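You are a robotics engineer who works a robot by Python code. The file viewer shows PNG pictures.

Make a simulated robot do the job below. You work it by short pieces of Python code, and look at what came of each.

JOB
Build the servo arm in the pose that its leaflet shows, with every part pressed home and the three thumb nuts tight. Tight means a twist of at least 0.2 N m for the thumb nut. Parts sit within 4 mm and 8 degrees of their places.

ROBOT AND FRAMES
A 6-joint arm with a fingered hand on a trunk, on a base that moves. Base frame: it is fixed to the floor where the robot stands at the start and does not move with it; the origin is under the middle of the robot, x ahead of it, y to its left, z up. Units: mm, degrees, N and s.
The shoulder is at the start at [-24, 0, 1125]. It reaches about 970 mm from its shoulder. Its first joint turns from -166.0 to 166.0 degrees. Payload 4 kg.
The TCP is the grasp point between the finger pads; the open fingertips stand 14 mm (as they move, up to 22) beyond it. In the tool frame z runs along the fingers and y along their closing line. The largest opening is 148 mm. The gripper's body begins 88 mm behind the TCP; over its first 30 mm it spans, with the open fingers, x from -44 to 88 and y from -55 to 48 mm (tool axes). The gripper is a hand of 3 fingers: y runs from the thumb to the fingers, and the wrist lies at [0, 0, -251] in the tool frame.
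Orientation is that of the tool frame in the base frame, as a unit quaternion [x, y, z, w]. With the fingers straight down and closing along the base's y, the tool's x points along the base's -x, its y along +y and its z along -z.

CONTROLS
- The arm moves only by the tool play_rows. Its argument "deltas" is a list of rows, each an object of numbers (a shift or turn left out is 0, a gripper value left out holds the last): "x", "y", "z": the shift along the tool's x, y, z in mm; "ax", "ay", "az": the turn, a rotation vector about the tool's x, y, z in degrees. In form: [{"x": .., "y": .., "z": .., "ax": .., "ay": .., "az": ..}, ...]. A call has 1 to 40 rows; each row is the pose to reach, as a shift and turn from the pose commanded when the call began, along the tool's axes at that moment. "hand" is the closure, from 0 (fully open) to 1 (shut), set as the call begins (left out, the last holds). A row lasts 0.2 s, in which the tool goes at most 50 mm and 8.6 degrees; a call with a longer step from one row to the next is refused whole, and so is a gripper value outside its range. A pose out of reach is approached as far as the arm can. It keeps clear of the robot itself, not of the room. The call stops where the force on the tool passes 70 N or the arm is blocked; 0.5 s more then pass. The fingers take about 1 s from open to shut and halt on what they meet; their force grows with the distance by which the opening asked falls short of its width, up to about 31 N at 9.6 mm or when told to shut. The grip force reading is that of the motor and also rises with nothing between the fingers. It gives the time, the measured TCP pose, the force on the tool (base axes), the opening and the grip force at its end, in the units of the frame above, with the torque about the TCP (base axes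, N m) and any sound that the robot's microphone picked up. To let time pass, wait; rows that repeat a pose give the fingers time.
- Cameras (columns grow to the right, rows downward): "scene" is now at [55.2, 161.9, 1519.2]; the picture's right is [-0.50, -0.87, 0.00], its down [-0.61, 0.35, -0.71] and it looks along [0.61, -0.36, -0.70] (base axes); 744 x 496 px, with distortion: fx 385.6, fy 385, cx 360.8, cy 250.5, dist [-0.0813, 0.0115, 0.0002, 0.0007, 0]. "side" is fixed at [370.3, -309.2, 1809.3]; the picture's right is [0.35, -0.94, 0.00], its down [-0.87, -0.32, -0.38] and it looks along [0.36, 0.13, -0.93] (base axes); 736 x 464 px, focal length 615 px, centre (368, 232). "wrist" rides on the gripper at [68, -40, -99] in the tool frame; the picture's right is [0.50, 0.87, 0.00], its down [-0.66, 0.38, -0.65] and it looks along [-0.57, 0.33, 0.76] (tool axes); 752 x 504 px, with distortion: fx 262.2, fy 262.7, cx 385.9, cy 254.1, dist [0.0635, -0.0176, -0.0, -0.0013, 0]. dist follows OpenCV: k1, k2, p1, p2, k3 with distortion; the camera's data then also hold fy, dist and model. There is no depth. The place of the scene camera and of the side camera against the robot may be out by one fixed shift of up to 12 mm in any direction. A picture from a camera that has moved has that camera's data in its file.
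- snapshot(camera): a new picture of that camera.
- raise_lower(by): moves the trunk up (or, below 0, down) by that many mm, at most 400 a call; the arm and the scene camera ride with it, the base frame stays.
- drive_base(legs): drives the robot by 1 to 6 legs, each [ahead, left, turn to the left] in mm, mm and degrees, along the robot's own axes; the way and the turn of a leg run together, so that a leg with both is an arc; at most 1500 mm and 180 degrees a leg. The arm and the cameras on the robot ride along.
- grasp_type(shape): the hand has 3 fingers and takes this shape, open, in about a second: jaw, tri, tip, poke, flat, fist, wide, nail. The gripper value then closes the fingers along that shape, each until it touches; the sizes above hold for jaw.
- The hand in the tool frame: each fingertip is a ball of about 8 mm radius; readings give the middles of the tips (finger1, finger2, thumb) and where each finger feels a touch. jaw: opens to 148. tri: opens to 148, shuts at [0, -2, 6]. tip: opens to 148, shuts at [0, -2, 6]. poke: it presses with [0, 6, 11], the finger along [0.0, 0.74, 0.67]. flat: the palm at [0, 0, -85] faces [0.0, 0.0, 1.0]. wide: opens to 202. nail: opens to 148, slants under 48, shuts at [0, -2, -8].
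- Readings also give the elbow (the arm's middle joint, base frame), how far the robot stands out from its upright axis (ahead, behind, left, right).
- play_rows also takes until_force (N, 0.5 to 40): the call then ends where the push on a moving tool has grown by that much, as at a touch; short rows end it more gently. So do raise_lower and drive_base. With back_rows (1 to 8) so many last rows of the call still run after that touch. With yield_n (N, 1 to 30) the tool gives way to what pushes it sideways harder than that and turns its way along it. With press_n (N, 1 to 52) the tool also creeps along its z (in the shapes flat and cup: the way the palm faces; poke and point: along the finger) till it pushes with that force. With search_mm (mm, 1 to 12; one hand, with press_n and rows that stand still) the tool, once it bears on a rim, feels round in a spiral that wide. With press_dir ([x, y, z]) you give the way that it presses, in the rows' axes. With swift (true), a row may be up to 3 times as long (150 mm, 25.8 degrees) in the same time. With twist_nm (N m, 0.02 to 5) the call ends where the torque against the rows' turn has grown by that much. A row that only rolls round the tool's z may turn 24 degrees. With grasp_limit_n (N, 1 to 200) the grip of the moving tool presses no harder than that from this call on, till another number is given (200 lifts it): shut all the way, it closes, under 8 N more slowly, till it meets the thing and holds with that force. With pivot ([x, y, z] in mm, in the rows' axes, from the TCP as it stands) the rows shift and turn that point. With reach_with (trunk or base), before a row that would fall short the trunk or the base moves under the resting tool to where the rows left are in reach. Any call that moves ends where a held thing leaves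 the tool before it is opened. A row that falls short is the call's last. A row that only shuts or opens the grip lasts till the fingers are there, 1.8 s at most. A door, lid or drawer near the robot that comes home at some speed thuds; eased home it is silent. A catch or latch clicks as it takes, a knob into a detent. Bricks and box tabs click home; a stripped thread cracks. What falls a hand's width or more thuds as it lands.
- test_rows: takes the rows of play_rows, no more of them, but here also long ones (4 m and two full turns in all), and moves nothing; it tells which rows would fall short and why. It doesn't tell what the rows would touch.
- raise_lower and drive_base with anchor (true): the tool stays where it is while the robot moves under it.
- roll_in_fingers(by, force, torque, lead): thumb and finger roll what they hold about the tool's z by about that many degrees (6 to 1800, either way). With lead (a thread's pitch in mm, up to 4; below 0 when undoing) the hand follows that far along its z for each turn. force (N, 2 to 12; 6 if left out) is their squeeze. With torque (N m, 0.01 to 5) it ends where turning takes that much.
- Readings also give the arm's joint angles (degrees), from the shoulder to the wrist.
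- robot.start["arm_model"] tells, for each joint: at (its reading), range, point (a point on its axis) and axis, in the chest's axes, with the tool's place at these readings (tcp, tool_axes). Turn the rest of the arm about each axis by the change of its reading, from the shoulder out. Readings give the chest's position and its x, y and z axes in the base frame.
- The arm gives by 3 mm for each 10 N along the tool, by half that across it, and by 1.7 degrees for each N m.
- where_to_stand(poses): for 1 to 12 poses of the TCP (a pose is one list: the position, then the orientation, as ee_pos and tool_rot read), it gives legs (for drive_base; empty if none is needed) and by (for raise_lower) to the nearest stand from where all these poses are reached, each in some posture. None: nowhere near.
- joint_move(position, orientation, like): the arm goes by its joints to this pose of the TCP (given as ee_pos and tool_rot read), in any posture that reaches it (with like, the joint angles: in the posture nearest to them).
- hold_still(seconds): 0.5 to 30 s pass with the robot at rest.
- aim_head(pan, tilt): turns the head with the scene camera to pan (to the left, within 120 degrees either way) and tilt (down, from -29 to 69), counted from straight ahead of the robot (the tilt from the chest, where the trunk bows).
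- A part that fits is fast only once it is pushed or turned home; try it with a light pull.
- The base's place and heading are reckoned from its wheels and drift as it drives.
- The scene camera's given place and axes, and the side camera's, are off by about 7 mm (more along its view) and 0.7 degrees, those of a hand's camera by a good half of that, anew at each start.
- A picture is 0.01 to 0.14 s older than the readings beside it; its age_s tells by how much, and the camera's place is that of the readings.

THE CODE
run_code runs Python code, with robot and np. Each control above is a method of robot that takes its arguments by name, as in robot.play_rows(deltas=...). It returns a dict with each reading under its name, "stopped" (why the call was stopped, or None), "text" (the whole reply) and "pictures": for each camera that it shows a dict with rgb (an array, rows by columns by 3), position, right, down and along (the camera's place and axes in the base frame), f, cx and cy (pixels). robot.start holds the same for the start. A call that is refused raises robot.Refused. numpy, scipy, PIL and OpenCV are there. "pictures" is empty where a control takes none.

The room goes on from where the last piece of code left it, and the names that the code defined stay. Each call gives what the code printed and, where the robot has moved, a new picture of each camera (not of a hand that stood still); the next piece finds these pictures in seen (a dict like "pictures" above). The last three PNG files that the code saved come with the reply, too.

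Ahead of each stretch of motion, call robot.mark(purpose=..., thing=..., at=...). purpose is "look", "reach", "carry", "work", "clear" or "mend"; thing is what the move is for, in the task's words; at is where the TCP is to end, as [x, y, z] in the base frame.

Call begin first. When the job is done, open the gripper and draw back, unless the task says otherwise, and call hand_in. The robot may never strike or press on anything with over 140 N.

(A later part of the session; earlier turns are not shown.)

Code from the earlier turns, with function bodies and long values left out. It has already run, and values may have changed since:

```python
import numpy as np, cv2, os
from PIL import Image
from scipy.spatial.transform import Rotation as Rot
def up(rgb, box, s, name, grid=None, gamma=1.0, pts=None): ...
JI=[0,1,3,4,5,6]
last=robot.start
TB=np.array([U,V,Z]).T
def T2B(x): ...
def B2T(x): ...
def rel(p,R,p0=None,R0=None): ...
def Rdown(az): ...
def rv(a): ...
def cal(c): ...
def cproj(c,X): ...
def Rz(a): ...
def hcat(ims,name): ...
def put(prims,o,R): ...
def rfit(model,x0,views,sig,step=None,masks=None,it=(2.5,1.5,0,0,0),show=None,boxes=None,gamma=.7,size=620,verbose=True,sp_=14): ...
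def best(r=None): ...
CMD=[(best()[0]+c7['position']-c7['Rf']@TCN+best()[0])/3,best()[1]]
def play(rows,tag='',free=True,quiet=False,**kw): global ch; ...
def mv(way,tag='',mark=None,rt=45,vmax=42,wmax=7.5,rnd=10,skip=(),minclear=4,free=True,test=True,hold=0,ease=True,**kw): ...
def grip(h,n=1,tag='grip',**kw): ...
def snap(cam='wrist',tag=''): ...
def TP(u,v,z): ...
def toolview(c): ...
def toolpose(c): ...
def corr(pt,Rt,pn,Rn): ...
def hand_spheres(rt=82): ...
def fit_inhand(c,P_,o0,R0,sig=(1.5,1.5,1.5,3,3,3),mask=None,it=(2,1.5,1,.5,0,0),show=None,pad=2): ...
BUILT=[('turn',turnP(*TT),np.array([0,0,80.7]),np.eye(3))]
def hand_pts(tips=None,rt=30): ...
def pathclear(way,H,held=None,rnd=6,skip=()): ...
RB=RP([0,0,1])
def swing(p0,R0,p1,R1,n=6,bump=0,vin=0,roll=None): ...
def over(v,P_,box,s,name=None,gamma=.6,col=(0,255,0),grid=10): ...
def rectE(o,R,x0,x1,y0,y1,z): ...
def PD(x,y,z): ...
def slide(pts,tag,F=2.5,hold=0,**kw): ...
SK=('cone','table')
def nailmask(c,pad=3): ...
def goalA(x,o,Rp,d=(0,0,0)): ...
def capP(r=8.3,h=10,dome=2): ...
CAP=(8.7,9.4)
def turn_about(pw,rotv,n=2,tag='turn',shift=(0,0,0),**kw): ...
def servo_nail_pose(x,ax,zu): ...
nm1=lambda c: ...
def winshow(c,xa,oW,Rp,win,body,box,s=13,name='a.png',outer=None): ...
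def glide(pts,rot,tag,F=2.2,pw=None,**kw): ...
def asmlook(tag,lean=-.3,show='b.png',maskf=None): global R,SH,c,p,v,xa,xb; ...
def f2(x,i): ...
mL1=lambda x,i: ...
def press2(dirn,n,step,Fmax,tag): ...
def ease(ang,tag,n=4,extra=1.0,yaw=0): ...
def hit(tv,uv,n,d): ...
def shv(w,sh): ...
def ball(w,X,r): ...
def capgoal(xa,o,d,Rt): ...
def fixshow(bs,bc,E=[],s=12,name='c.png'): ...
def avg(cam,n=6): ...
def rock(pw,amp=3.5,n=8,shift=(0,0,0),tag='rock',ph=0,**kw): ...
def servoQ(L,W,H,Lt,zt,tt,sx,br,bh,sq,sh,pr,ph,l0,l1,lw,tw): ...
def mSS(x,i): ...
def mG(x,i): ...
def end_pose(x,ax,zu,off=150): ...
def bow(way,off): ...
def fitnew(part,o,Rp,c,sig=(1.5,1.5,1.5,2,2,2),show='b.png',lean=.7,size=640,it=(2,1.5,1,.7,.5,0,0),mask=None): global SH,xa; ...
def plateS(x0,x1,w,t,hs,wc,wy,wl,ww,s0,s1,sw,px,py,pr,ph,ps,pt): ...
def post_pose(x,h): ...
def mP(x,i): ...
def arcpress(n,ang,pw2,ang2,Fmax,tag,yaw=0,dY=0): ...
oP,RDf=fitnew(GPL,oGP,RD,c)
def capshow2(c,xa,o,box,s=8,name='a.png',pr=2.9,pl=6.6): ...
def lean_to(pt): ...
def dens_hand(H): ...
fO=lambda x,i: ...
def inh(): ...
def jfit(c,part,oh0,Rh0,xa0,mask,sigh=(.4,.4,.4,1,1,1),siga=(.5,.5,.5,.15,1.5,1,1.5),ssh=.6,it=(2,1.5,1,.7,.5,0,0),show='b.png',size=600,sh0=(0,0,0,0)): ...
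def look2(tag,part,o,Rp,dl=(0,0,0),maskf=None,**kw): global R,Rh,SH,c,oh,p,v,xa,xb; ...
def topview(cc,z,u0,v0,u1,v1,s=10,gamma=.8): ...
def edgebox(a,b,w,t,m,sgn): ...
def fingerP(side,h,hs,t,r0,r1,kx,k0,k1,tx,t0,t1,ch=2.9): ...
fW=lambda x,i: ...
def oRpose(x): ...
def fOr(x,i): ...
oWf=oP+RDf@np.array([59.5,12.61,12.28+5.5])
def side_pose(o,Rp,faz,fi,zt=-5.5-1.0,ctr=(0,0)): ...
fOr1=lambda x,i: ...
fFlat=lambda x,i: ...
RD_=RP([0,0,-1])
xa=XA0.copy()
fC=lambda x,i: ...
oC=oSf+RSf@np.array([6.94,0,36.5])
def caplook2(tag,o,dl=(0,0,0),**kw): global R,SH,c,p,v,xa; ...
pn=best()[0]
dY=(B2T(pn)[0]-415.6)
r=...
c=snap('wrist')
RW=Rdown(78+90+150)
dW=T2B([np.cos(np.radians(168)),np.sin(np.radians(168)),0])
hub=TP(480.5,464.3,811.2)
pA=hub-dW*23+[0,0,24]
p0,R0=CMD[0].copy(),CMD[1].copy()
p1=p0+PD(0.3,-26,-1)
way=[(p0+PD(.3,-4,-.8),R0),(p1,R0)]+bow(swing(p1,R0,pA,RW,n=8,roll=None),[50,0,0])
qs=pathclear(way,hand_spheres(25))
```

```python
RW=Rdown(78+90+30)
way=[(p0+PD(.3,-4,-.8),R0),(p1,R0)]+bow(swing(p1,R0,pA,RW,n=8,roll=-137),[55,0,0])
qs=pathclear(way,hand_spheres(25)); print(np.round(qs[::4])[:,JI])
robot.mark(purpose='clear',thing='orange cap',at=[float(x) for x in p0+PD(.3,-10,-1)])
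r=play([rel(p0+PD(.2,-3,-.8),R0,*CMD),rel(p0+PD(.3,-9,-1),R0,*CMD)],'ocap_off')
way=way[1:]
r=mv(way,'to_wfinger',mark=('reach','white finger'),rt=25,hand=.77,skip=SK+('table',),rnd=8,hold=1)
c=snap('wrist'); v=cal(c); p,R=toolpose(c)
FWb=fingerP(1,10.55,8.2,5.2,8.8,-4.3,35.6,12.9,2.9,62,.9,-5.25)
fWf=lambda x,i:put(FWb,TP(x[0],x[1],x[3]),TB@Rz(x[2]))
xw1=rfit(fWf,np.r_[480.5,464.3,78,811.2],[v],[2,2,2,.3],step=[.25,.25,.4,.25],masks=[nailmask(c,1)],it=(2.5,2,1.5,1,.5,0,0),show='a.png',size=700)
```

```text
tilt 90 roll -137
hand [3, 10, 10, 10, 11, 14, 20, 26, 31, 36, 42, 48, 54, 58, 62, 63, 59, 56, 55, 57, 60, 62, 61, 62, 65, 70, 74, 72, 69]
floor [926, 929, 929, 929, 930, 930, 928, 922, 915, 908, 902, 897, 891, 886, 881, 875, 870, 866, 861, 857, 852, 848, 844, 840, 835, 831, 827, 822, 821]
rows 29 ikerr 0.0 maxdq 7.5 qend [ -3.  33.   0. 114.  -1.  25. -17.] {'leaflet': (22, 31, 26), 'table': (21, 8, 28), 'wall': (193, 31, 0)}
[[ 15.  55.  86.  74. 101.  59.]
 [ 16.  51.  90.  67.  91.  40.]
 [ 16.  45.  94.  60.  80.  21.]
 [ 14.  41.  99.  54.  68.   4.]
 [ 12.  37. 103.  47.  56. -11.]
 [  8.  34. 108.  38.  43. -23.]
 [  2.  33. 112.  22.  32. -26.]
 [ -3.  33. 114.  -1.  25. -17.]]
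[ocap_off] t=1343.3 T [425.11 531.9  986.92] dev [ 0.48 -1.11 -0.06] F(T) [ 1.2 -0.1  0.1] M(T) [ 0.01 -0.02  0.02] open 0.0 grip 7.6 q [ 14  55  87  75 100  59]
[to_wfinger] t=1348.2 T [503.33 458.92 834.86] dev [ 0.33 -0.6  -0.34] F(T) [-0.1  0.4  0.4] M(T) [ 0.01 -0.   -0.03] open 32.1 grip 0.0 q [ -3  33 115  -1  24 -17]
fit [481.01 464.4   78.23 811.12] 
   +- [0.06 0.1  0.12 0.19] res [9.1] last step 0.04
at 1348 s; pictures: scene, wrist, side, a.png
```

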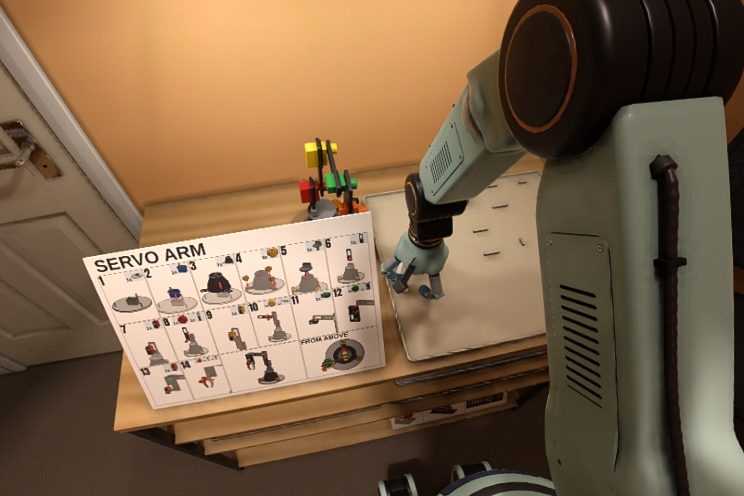

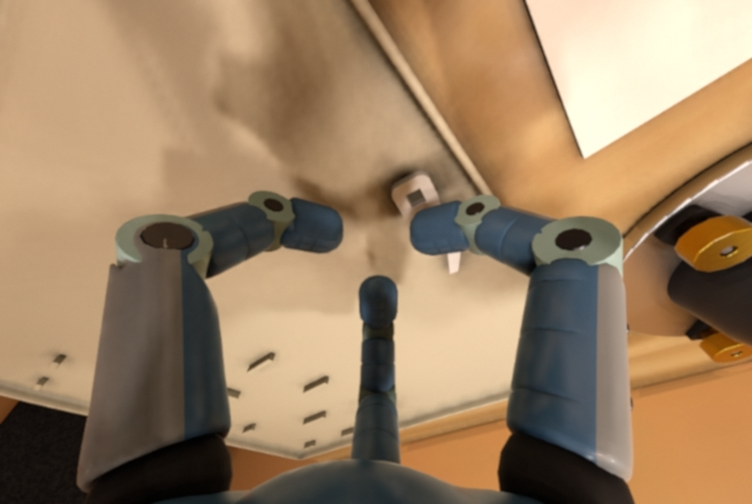

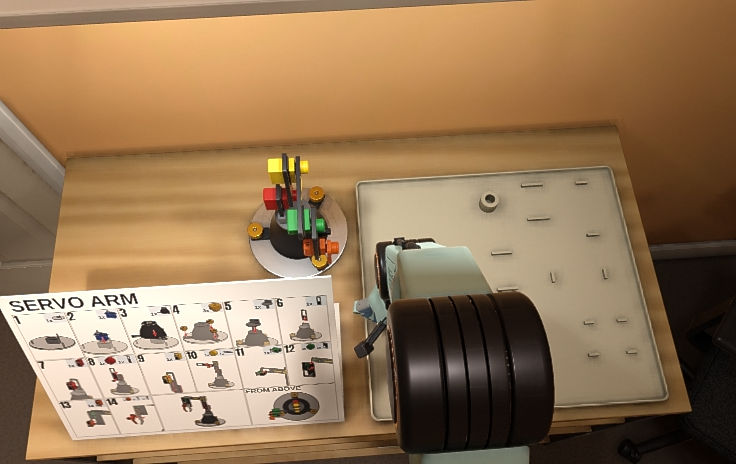

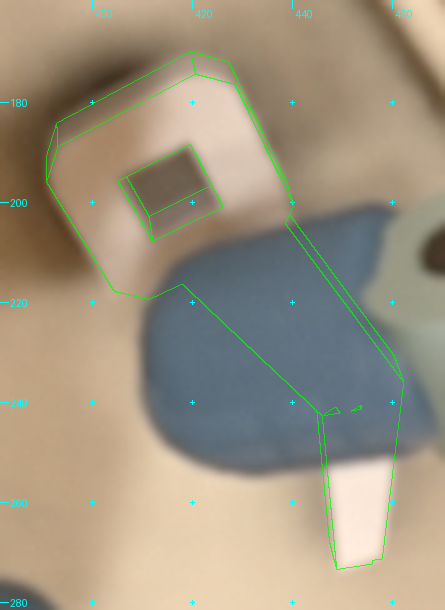

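```python
hub=TP(xw1[0],xw1[1],811.2); pt=hub-dW*22.6; pt[2]=807.5
pc,Rc=corr(pt,RW,p,R)
r=mv([(pc+[0,0,12],Rc),(pc,Rc)],'wfinger_hook',mark=('reach','white finger'),rt=25,skip=SK+('table',),rnd=3,vmax=5,until_force=2.0)
print(r['fingertips'],r.get('touch'))
c=snap('wrist'); v=cal(c); p,R=toolpose(c); print(B2T(p))
over(v,[rectE(hub,TB@Rz(xw1[2]),-4.2,4.2,-4.2,4.2,0)],(380,180,480,300),7,'a.png')
```

```text
[wfinger_hook] t=1350.3 T [502.62 459.53 808.87] dev [-0.74  0.32  1.68] F(T) [0.6 0.7 1.1] M(T) [0.03 0.03 0.  ] open 33.4 grip 0.0 q [ -3  37 114  -1  22 -18]
   STOP: stopped in row 7: the force on the tool changed by as much as was asked; the commanded pose now lies on the row's line, as far along as the tool got
[[20.9, 11.6, -8.0], [-20.2, 12.9, -8.3], [-0.1, -26.0, -8.1]] [[14.6, 13.7, 0.6], None, None]
[502.52 460.13 809.35]
at 1350 s; pictures: scene, wrist, side, a.png
```

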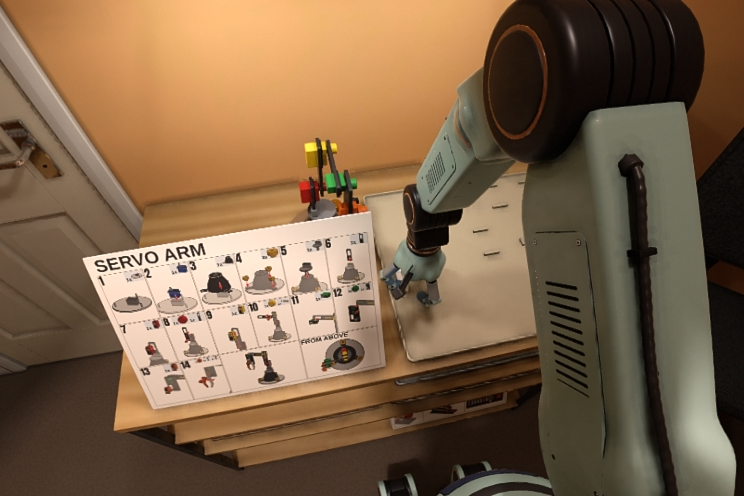

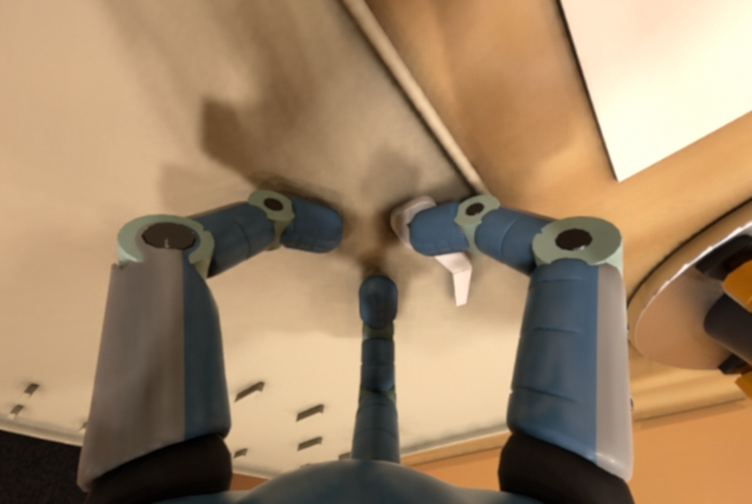

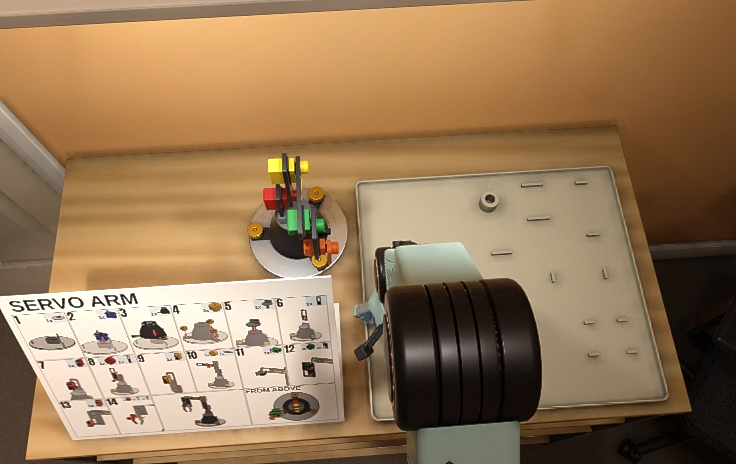

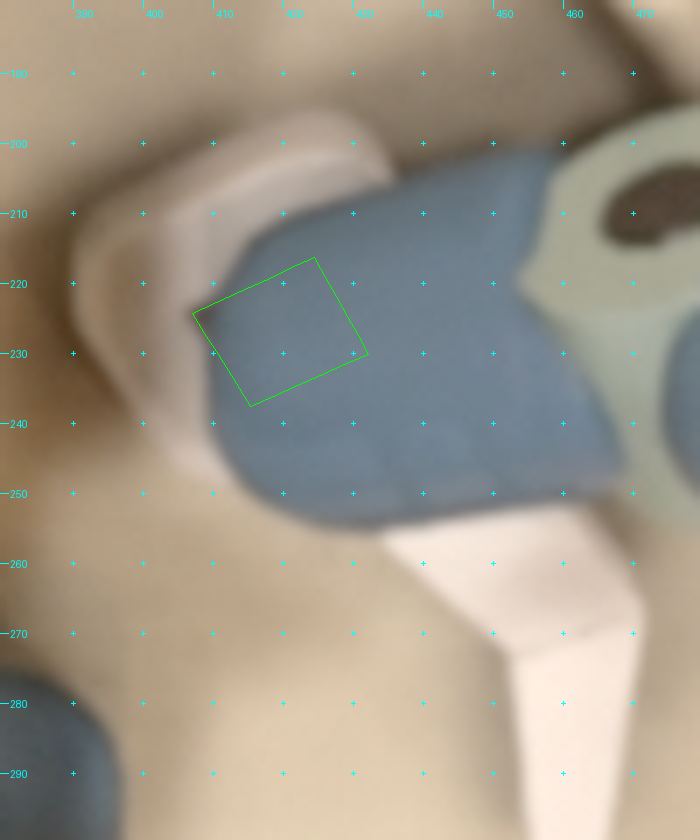

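```python
robot.mark(purpose='carry',thing='white finger',at=[float(x) for x in best()[0]-dW*45])
rows=[rel(CMD[0]-dW*t,CMD[1],*CMD) for t in (0,2,7,14,22,30,37,42,45)]
r=play(rows,'wfinger_drag',free=False,press_n=2.5); print(r['fingertips'],r.get('touch'))
c=snap('wrist'); v=cal(c); p,R=toolpose(c); print(B2T(p))
over(v,[],(360,170,500,320),6,'a.png')
```

```text
[wfinger_drag] t=1352.4 T [546.32 449.94 809.36] dev [-0.22 -0.12  0.82] F(T) [-0.   0.9  3. ] M(T) [0.01 0.09 0.01] open 33.9 grip 0.0 q [  2  36 115   2  21 -25]
[[22.2, 11.8, -7.4], [-20.2, 12.9, -8.3], [-0.1, -26.0, -8.1]] [[15.5, 13.7, -0.1], None, None]
[545.79 450.33 809.8 ]
at 1353 s; pictures: scene, wrist, side, a.png
```

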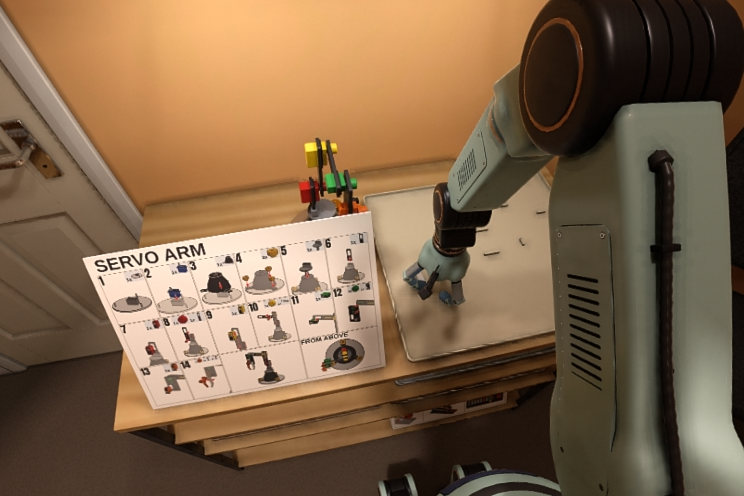

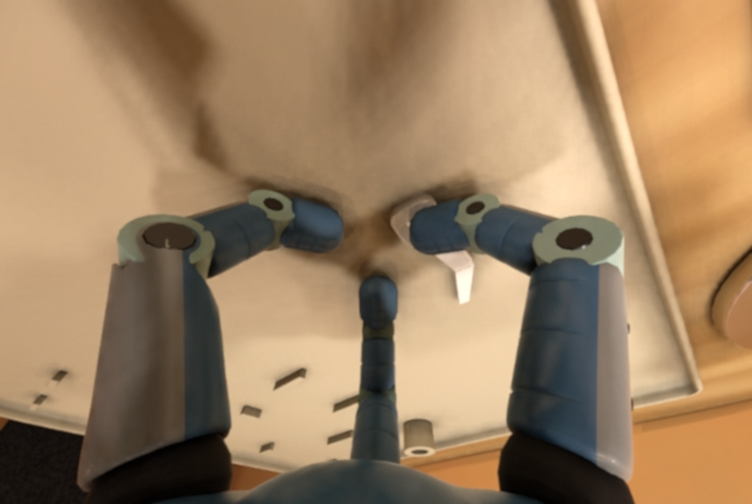

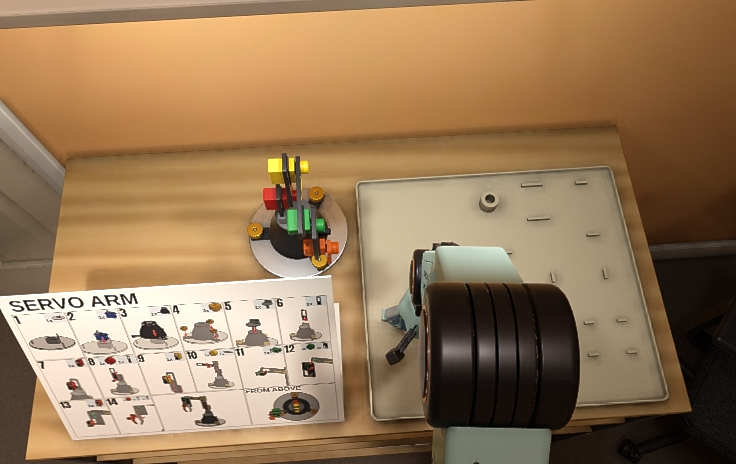

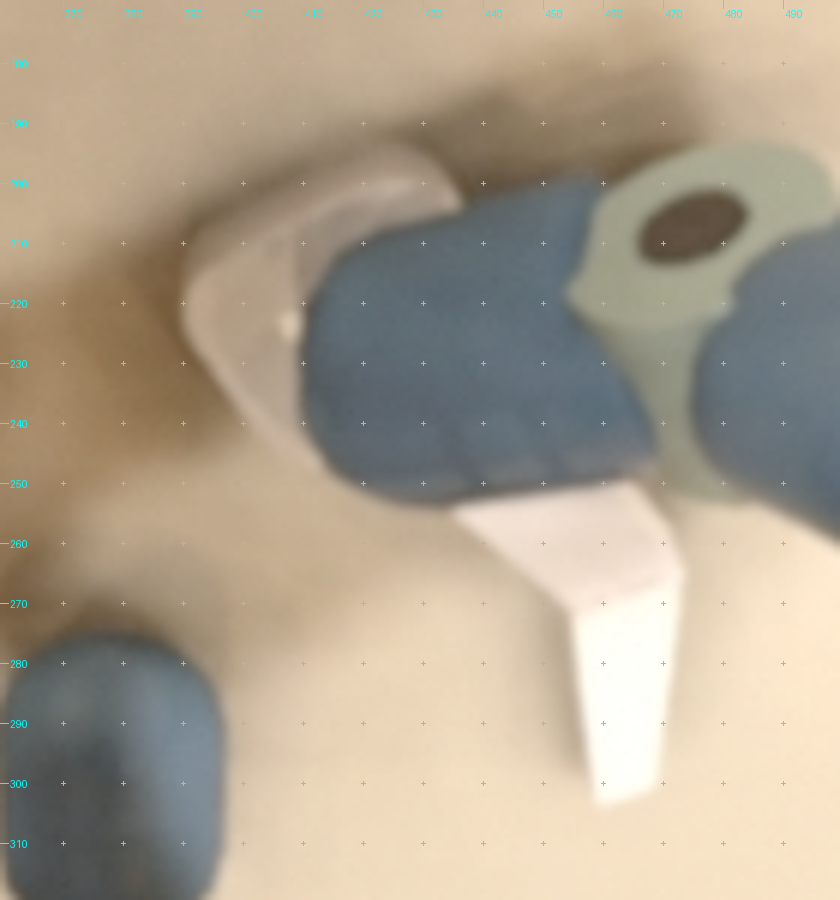

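```python
h0=B2T(p+dW*22.3)
xw2=rfit(fWf,np.r_[h0[0],h0[1],79,811.2],[v],[2,2,2,.3],step=[.25,.25,.4,.25],masks=[nailmask(c,1)],it=(2.5,2,1.5,1,.5,0,0))
pt,Rt=side_pose(TP(xw2[0],xw2[1],811.2),TB@Rz(xw2[2]),90,0,ctr=(0,-1.3)); pt[2]=806.3
pc,Rc=corr(pt,Rt,p,R); p0,R0=CMD[0].copy(),CMD[1].copy()
r=mv([(p0+[0,0,7],R0),(pc+[0,0,9],Rc),(pc,Rc)],'wfinger_down',mark=('reach','white finger'),rt=25,skip=SK+('table',),rnd=3,vmax=8)
c=snap('wrist'); v=cal(c); p,R=toolpose(c)
xw3=rfit(fWf,xw2,[v],[2,2,2,.3],step=[.25,.25,.4,.25],masks=[nailmask(c,1)],it=(2,1.5,1,.5,0,0),show='a.png',size=700)
print('TCP in part',((TB@Rz(xw3[2])).T@(p-TP(xw3[0],xw3[1],xw3[3]))).round(2),r.get('touch'))
```

```text
fit [524.16 454.    79.49 810.85] 
   +- [0.11 0.15 0.14 0.2 ] res [15.2] last step 0.02
[wfinger_down] t=1354.4 T [526.43 453.74 805.57] dev [0.45 0.5  0.62] F(T) [-0.9  0.5 -0.1] M(T) [0.02 0.01 0.01] open 33.4 grip 0.1 q [  0  37 115   0  21 -22]
fit [523.86 454.1   79.79 810.9 ] 
   +- [0.07 0.08 0.08 0.11] res [6.0] last step 0.04
TCP in part [ 0.43 -1.58 -5.2 ] None
at 1354 s; pictures: scene, wrist, side, a.png
```

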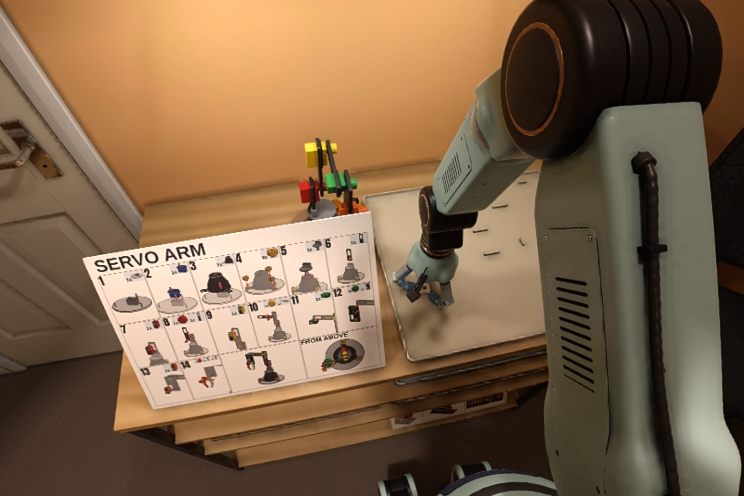

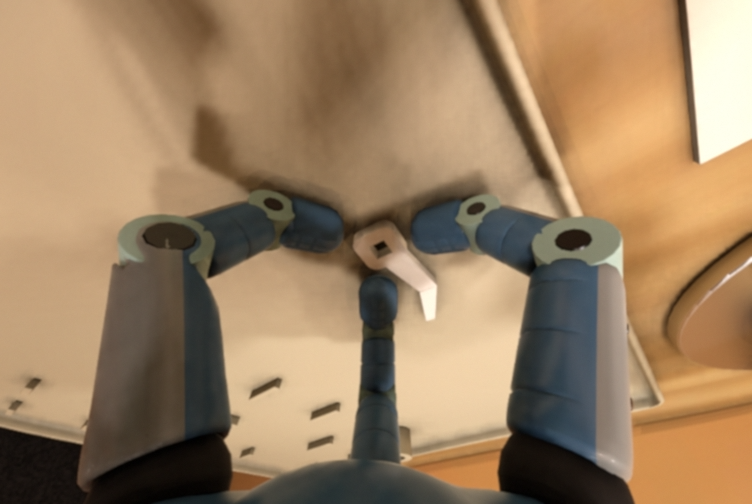

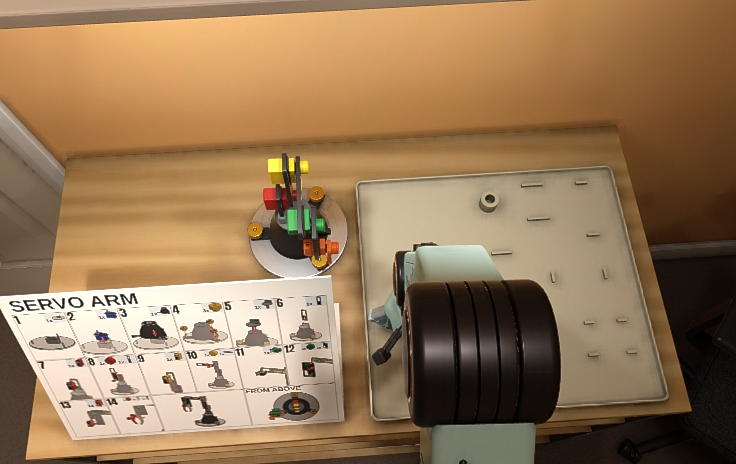

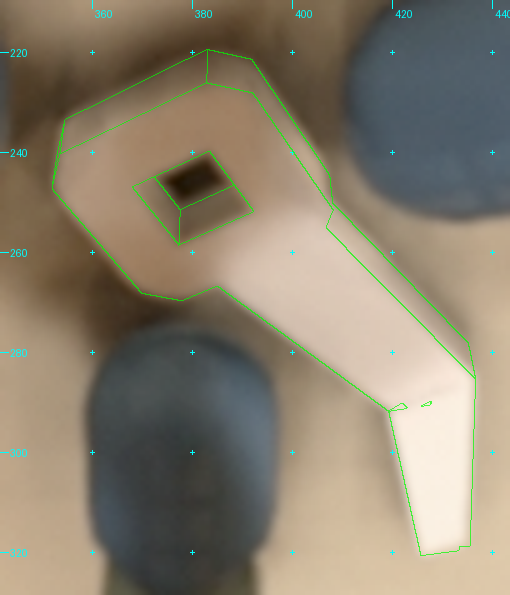

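```python
r=play([{'x':0.}]*4,'wfinger_floor',free=False,press_n=3); print(r.get('touch'))
r=grip(.97,1,'grip',grasp_limit_n=7,press_n=3)
c=snap('wrist'); p,R=toolpose(c)
FWm=fingerP(1,10.45,8.35,5.4,8.7,-4.1,35.7,12.7,2.9,61.9,.8,-5.2)
oh,Rh=fit_inhand(c,FWm,R.T@(TP(xw3[0],xw3[1],811.0)-p),R.T@TB@Rz(xw3[2]),sig=(2,2,.7,1.5,1.5,4),mask=nailmask(c,1),it=(2.5,2,1.5,1,.5,0,0)); inh()
if all(t is not None for t in r['touch']):
    robot.mark(purpose='carry',thing='white finger',at=[float(x) for x in best()[0]+[0,0,32]])
    r=play([rel(CMD[0]+T2B([0,0,dz]),CMD[1],*CMD) for dz in (3,8,16,24,32)],'wfinger_lift')
    c=snap('wrist'); p,R=toolpose(c)
    oh,Rh=fit_inhand(c,FWm,oh,Rh,sig=(1.5,1.5,1,3,3,3),mask=nailmask(c,1),show='a.png',it=(2.5,2,1.5,1,.5,0,0)); inh()
```

```text
[wfinger_floor] t=1355.5 T [526.18 453.77 803.8 ] dev [ 0.07  0.38 -1.34] F(T) [-0.  -0.1  3.3] M(T) [ 0.02 -0.01 -0.06] open 33.5 grip 0.0 q [  0  37 115   0  21 -22]
   meanF(T) [-0.1   0.02  1.69]
[[17.7, 9.9, -0.2], [-18.2, 9.1, 0.2], [0.1, -24.7, 0.0]]
[grip] t=1356.2 T [526.2  453.78 803.84] dev [0.   0.01 0.54] F(T) [-0.3 -0.1  1.7] M(T) [-0.05 -0.04 -0.01] open 21.9 grip 7.4 q [  0  37 115   0  21 -22]
   tips [[16.5, 8.6, -8.1], [-16.3, 10.6, -8.7], [0.3, -19.0, -8.1]] touch [[10.6, 6.2, -6.4], [-12.9, 4.6, -4.9], [-2.0, -12.7, -6.0]]
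fit [ 1.64  1.05 -6.85  0.95 -1.14 -0.47] 
   +- [0.14 0.08 0.17 0.22 0.35 0.12] res [7.3] last step 0.12
[ 1.64  1.05 -6.85] TCP in part [-0.09 -1.76 -6.9 ] yaw 119.1 [1.2 1. ]
tips in part frame [[-0.6, 16.6, 1.7], [17.0, -11.1, 1.6], [-16.9, -10.9, 0.9]] touch [[0.2, 10.3, -0.2], [10.2, -10.9, -2.2], [-10.2, -9.8, -1.2]]
[wfinger_lift] t=1357.7 T [526.09 454.19 834.35] dev [-0.14  0.39 -0.98] F(T) [ 0.1  0.4 -0.1] M(T) [-0.    0.02  0.  ] open 22.4 grip 5.9 q [  0  33 115   0  24 -22]
fit [ 1.29  0.71 -6.8   3.44 -2.34 -2.04] 
   +- [0.3  0.15 0.37 0.5  0.72 0.29] res [7.9] last step 0.89
[ 1.29  0.71 -6.8 ] TCP in part [ 0.22 -0.85 -6.9 ] yaw 117.1 [3.6 4.3]
tips in part frame [[0.1, 15.4, 3.7], [14.7, -12.2, 2.0], [-16.8, -9.9, 1.2]] touch [[-0.2, 9.6, 0.8], [9.6, -10.8, -5.1], [-10.2, -10.3, -4.0]]
at 1358 s; pictures: scene, wrist, side, a.png
```

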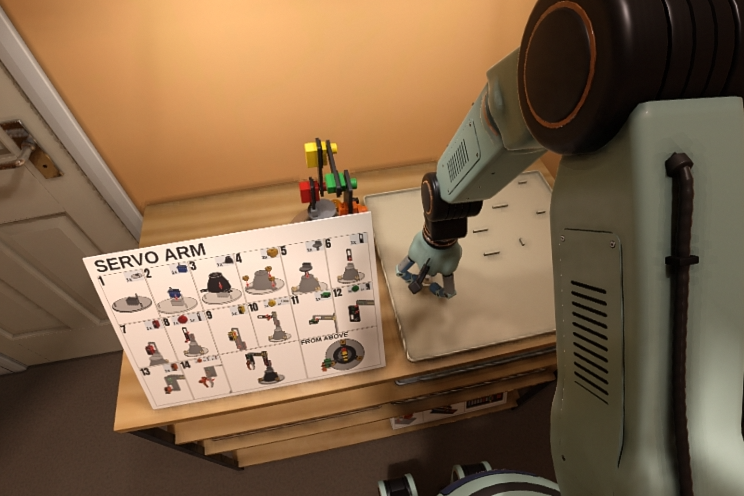

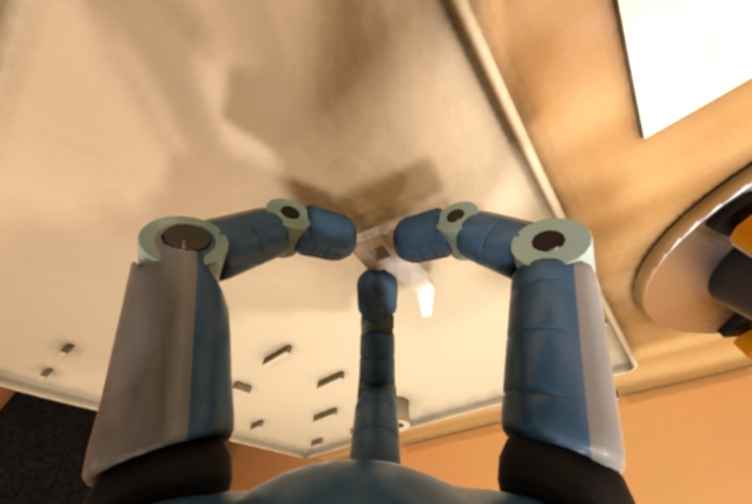

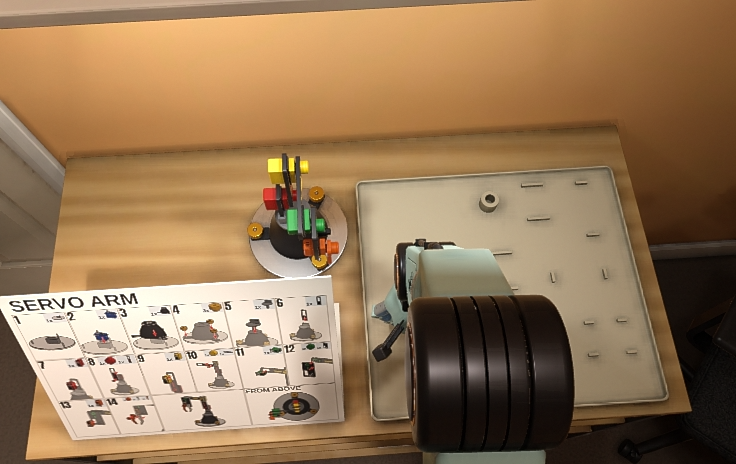

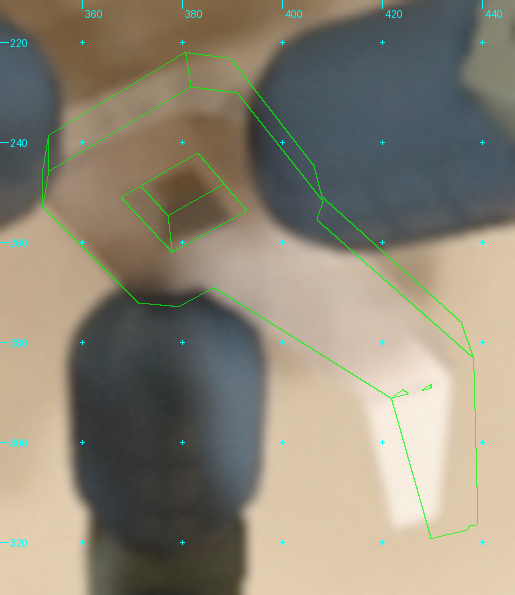

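```python
print(last['fingertips'],last['touch'])
ims=[]; res=[]
Rn_=np.array([[np.cos(np.radians(120)),np.sin(np.radians(120)),0],[np.sin(np.radians(120)),-np.cos(np.radians(120)),0],[0,0,-1]]).T
for rx,ry in ((0,3),(10,3),(-10,3)):
    o_,R_=fit_inhand(c,FWm,np.array([1.2,1.0,-5.8]),Rn_@rv([rx,ry,0]),sig=(1.5,1.5,2,8,8,4),mask=nailmask(c,0),show='t.png',it=(3,2.5,2,2,1.5,1.5,1,1,.5,0,0))
    res.append((o_,R_)); print(o_.round(2),Rot.from_matrix(Rn_.T@R_).as_rotvec(degrees=True).round(1)); ims.append(Image.open('t.png').copy())
hcat(ims,'a.png')
```

```text
[[15.2, 8.0, -9.1], [-16.1, 8.4, -9.3], [0.2, -18.6, -9.5]] [[10.0, 4.9, -6.7], [-13.0, 4.0, -2.3], [-3.5, -13.3, -4.2]]
fit [-1.74  1.14 -4.38  5.09 -7.58 -6.46] 
   +- [0.4  0.21 0.51 0.6  0.71 0.32] res [9.6] last step 1.06
[-1.74  1.14 -4.38] [-9.3  3.6  6.2]
fit [ -0.92   0.75  -5.23   7.59 -13.77  -6.68] 
   +- [0.37 0.21 0.46 0.57 1.01 0.31] res [9.5] last step 0.46
[-0.92  0.75 -5.23] [-5.9  3.2  6.3]
fit [-0.38  0.51 -5.94  5.36  9.96  2.62] 
   +- [0.37 0.2  0.47 0.53 0.78 0.34] res [10.3] last step 0.32
[-0.38  0.51 -5.94] [-4.  12.8 -1.6]
at 1358 s; pictures: t.png, a.png
```

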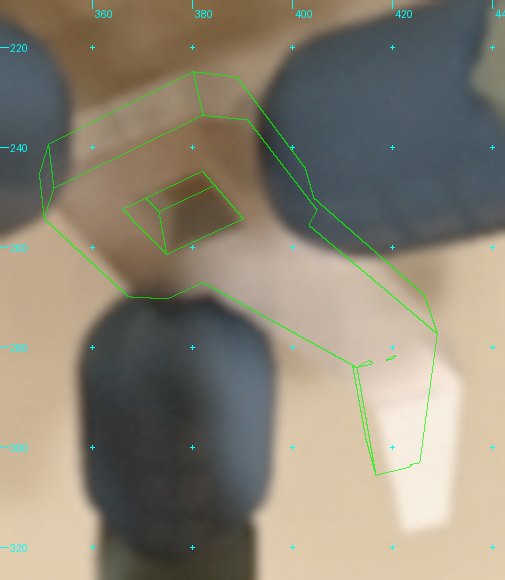

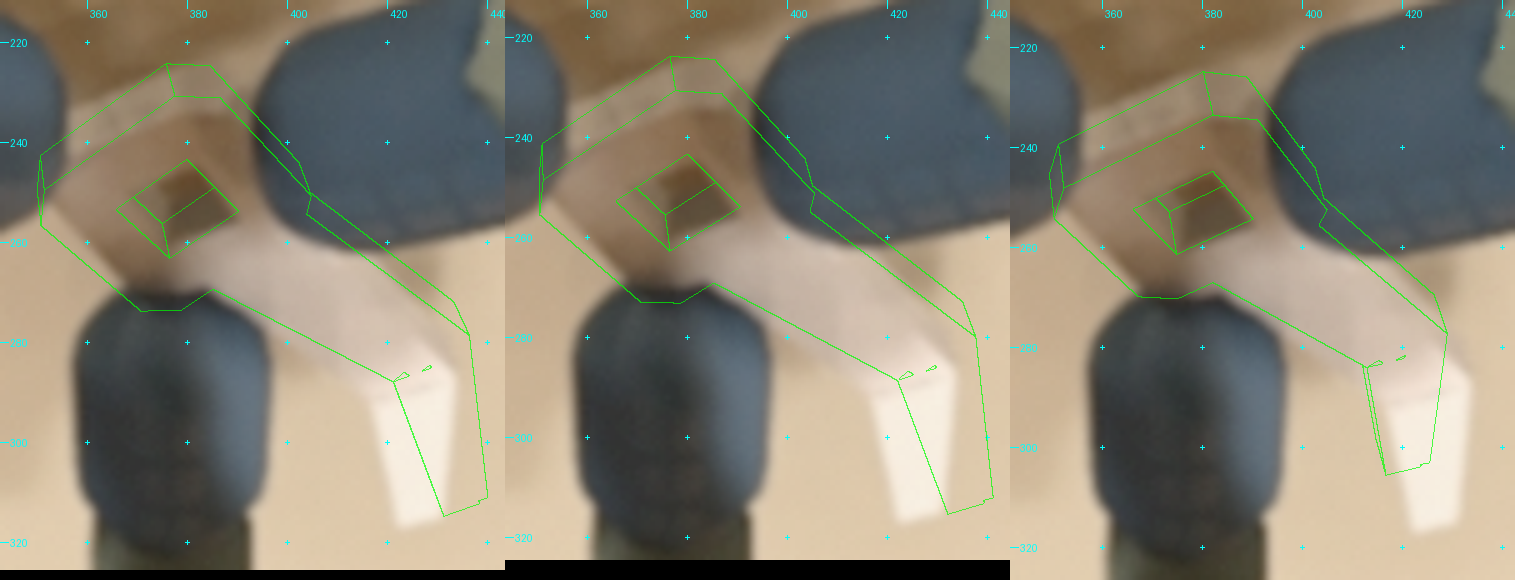

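```python
def enh(rgb,box,s,name=None,ch=None):
    x0,y0,x1,y1=box; a=rgb[y0:y1,x0:x1].astype(float); 
    lo,hi=np.percentile(a,1),np.percentile(a,99.5); b=np.zeros_like(rgb); b[y0:y1,x0:x1]=np.clip((a-lo)/(hi-lo)*255,0,255)
    return up(b,box,s,name,grid=10,gamma=.9)
cc=dict(c); cc['rgb']=avg('wrist',5)
a=cc['rgb'].astype(float); ratio=np.clip((a[...,2]/(a[...,0]+1)-.5)*520,0,255).astype(np.uint8)
hcat([enh(cc['rgb'],(348,218,444,324),8),up(np.dstack([ratio]*3),(348,218,444,324),8,None,grid=10,gamma=1)],'a.png')
```

```text
at 1358 s; pictures: a.png
```

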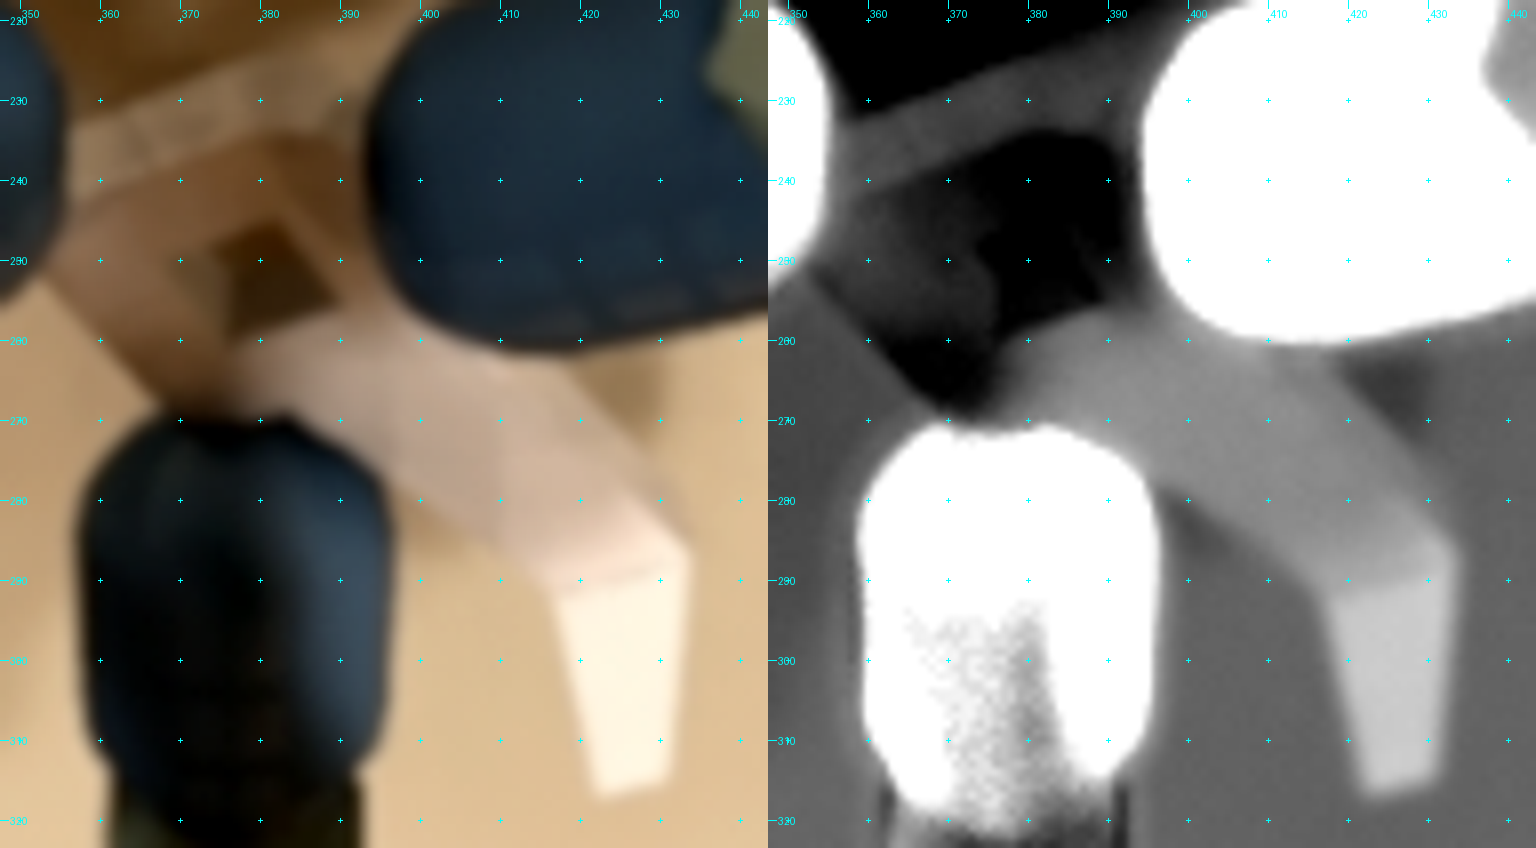

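```python
from scipy.optimize import least_squares
def pnp(c,X,uv,o0,R0,sig=(1,1,1,8,8,8),spx=.7):
    tv=toolview(c); X=np.array(X,float); uv=np.array(uv,float)
    f=lambda x:np.r_[((cproj(tv,x[:3]+X@(R0@rv(x[3:])).T)-uv)/spx).ravel(),(x-np.r_[o0,0,0,0])/sig]
    s=least_squares(f,np.r_[o0,0,0,0]); sd=np.sqrt(np.diag(np.linalg.inv(s.jac.T@s.jac))); print('pnp',s.x.round(2),'+-',sd.round(2),'rms',np.sqrt(np.mean(s.fun[:-6]**2)).round(2)*spx); return s.x[:3],R0@rv(s.x[3:])
h_=4.25
XW=[(61.9,.8,0),(61.9,-5.2,0),(35.7,12.7,0),(35.7,2.9,0),(h_,h_,0),(-h_,h_,0),(h_,-h_,0),(-h_,-h_,0)]
oh,Rh=pnp(c,XW,[(431.3,315),(422,317.5),(434,286.3),(416.6,292.3),(390.3,255.3),(381.8,244.3),(376.5,261),(367.8,250.7)],np.array([1.2,1,-5.8]),Rn_); inh()
v=cal(c); over(v,[rectE(p+R@oh,R@Rh,-10.4,10.4,-10.4,10.4,z) for z in (0,-5.5)]+[rectE(p+R@oh,R@Rh,-h_,h_,-h_,h_,0)],(348,218,444,324),8,'a.png')
```

```text
pnp [-0.02  0.8  -5.94  3.47  4.29 -0.63] +- [0.54 0.33 0.72 1.64 0.45 0.33] rms 0.581
[-0.02  0.8  -5.94] TCP in part [-0.25 -0.75 -5.95] yaw 120.5 [-5.2  1.9]
tips in part frame [[-1.8, 16.9, 2.0], [14.4, -9.7, 5.0], [-17.0, -9.5, 2.9]] touch [[-1.6, 10.7, -0.0], [9.6, -9.7, -2.4], [-10.2, -10.3, -1.9]]
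at 1358 s; pictures: a.png
```

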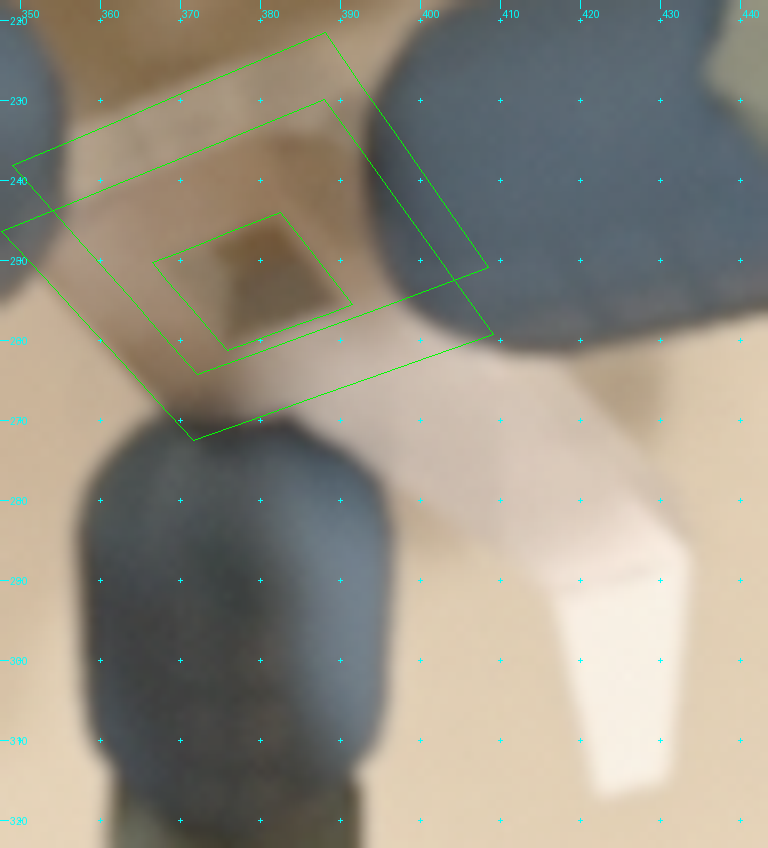

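```python
RWs=Rot.from_matrix([RDf,RD_,RDf]).mean().as_matrix()
pg,Rg=goalA(xa,oWf,RWs,(0,-16,0)); print(B2T(pg))
p0,R0=CMD[0].copy(),CMD[1].copy()
way=bow(swing(p0,R0,pg+PD(0,-28,0),Rg,n=7),[55,0,10])+[(pg,Rg)]
qs=pathclear(way,hand_pts(last['fingertips']),held=put(FWm,oh,Rh)); print(np.round(qs[-1]))
r=mv(way,'wfinger_carry',mark=('carry','white finger'),rt=20,skip=SK,rnd=8,hold=1)
print(r['fingertips'],r.get('touch'))
c=snap('wrist'); cc=dict(c); cc['rgb']=avg('wrist',4); v=cal(c); p,R=toolpose(c)
hcat([enh(cc['rgb'],(335,190,450,330),7),over(v,[rectE(p+R@oh,R@Rh,-10.4,10.4,-10.4,10.4,z) for z in (0,-5.5)]+[rectE(p+R@oh,R@Rh,-h_,h_,-h_,h_,0)],(335,190,450,330),7)],'a.png')
```

```text
[418.02 556.22 989.26]
tilt 88 roll 74
hand [93, 93, 87, 83, 81, 80, 77, 75, 75, 72, 67, 63, 59, 53, 48, 41, 36, 34, 31, 14, 5]
floor [841, 849, 857, 865, 873, 880, 887, 894, 899, 904, 908, 913, 917, 920, 922, 925, 928, 931, 934, 937, 937]
part [142, 142, 140, 133, 125, 116, 107, 99, 92, 84, 77, 70, 63, 54, 47, 41, 38, 35, 31, 13, 3]
part low [835, 843, 850, 856, 862, 867, 872, 876, 881, 884, 888, 892, 896, 899, 904, 908, 913, 918, 923, 927, 927]
rows 21 ikerr 0.0 maxdq 9.0 qend [ 13.  56.   0.  81.  75. 100.   0.] {'leaflet': (48, 31, 0), 'table': (25, 17, 0), 'wall': (208, 30, 20)}
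[ 13.  56.   0.  81.  75. 100.   0.]
[wfinger_carry] t=1361.8 T [416.74 556.11 989.84] dev [-1.28 -0.11  0.58] F(T) [0.2 0.6 0. ] M(T) [-0.01 -0.02  0.02] open 22.4 grip 6.7 q [ 13  56  81  74 100   0]
[[15.2, 7.3, -8.7], [-16.9, 8.6, -8.8], [0.2, -18.6, -9.5]] [[10.3, 4.0, -6.0], [-13.4, 4.1, -2.2], [-3.4, -13.7, -2.8]]
at 1362 s; pictures: scene, wrist, side, a.png
```

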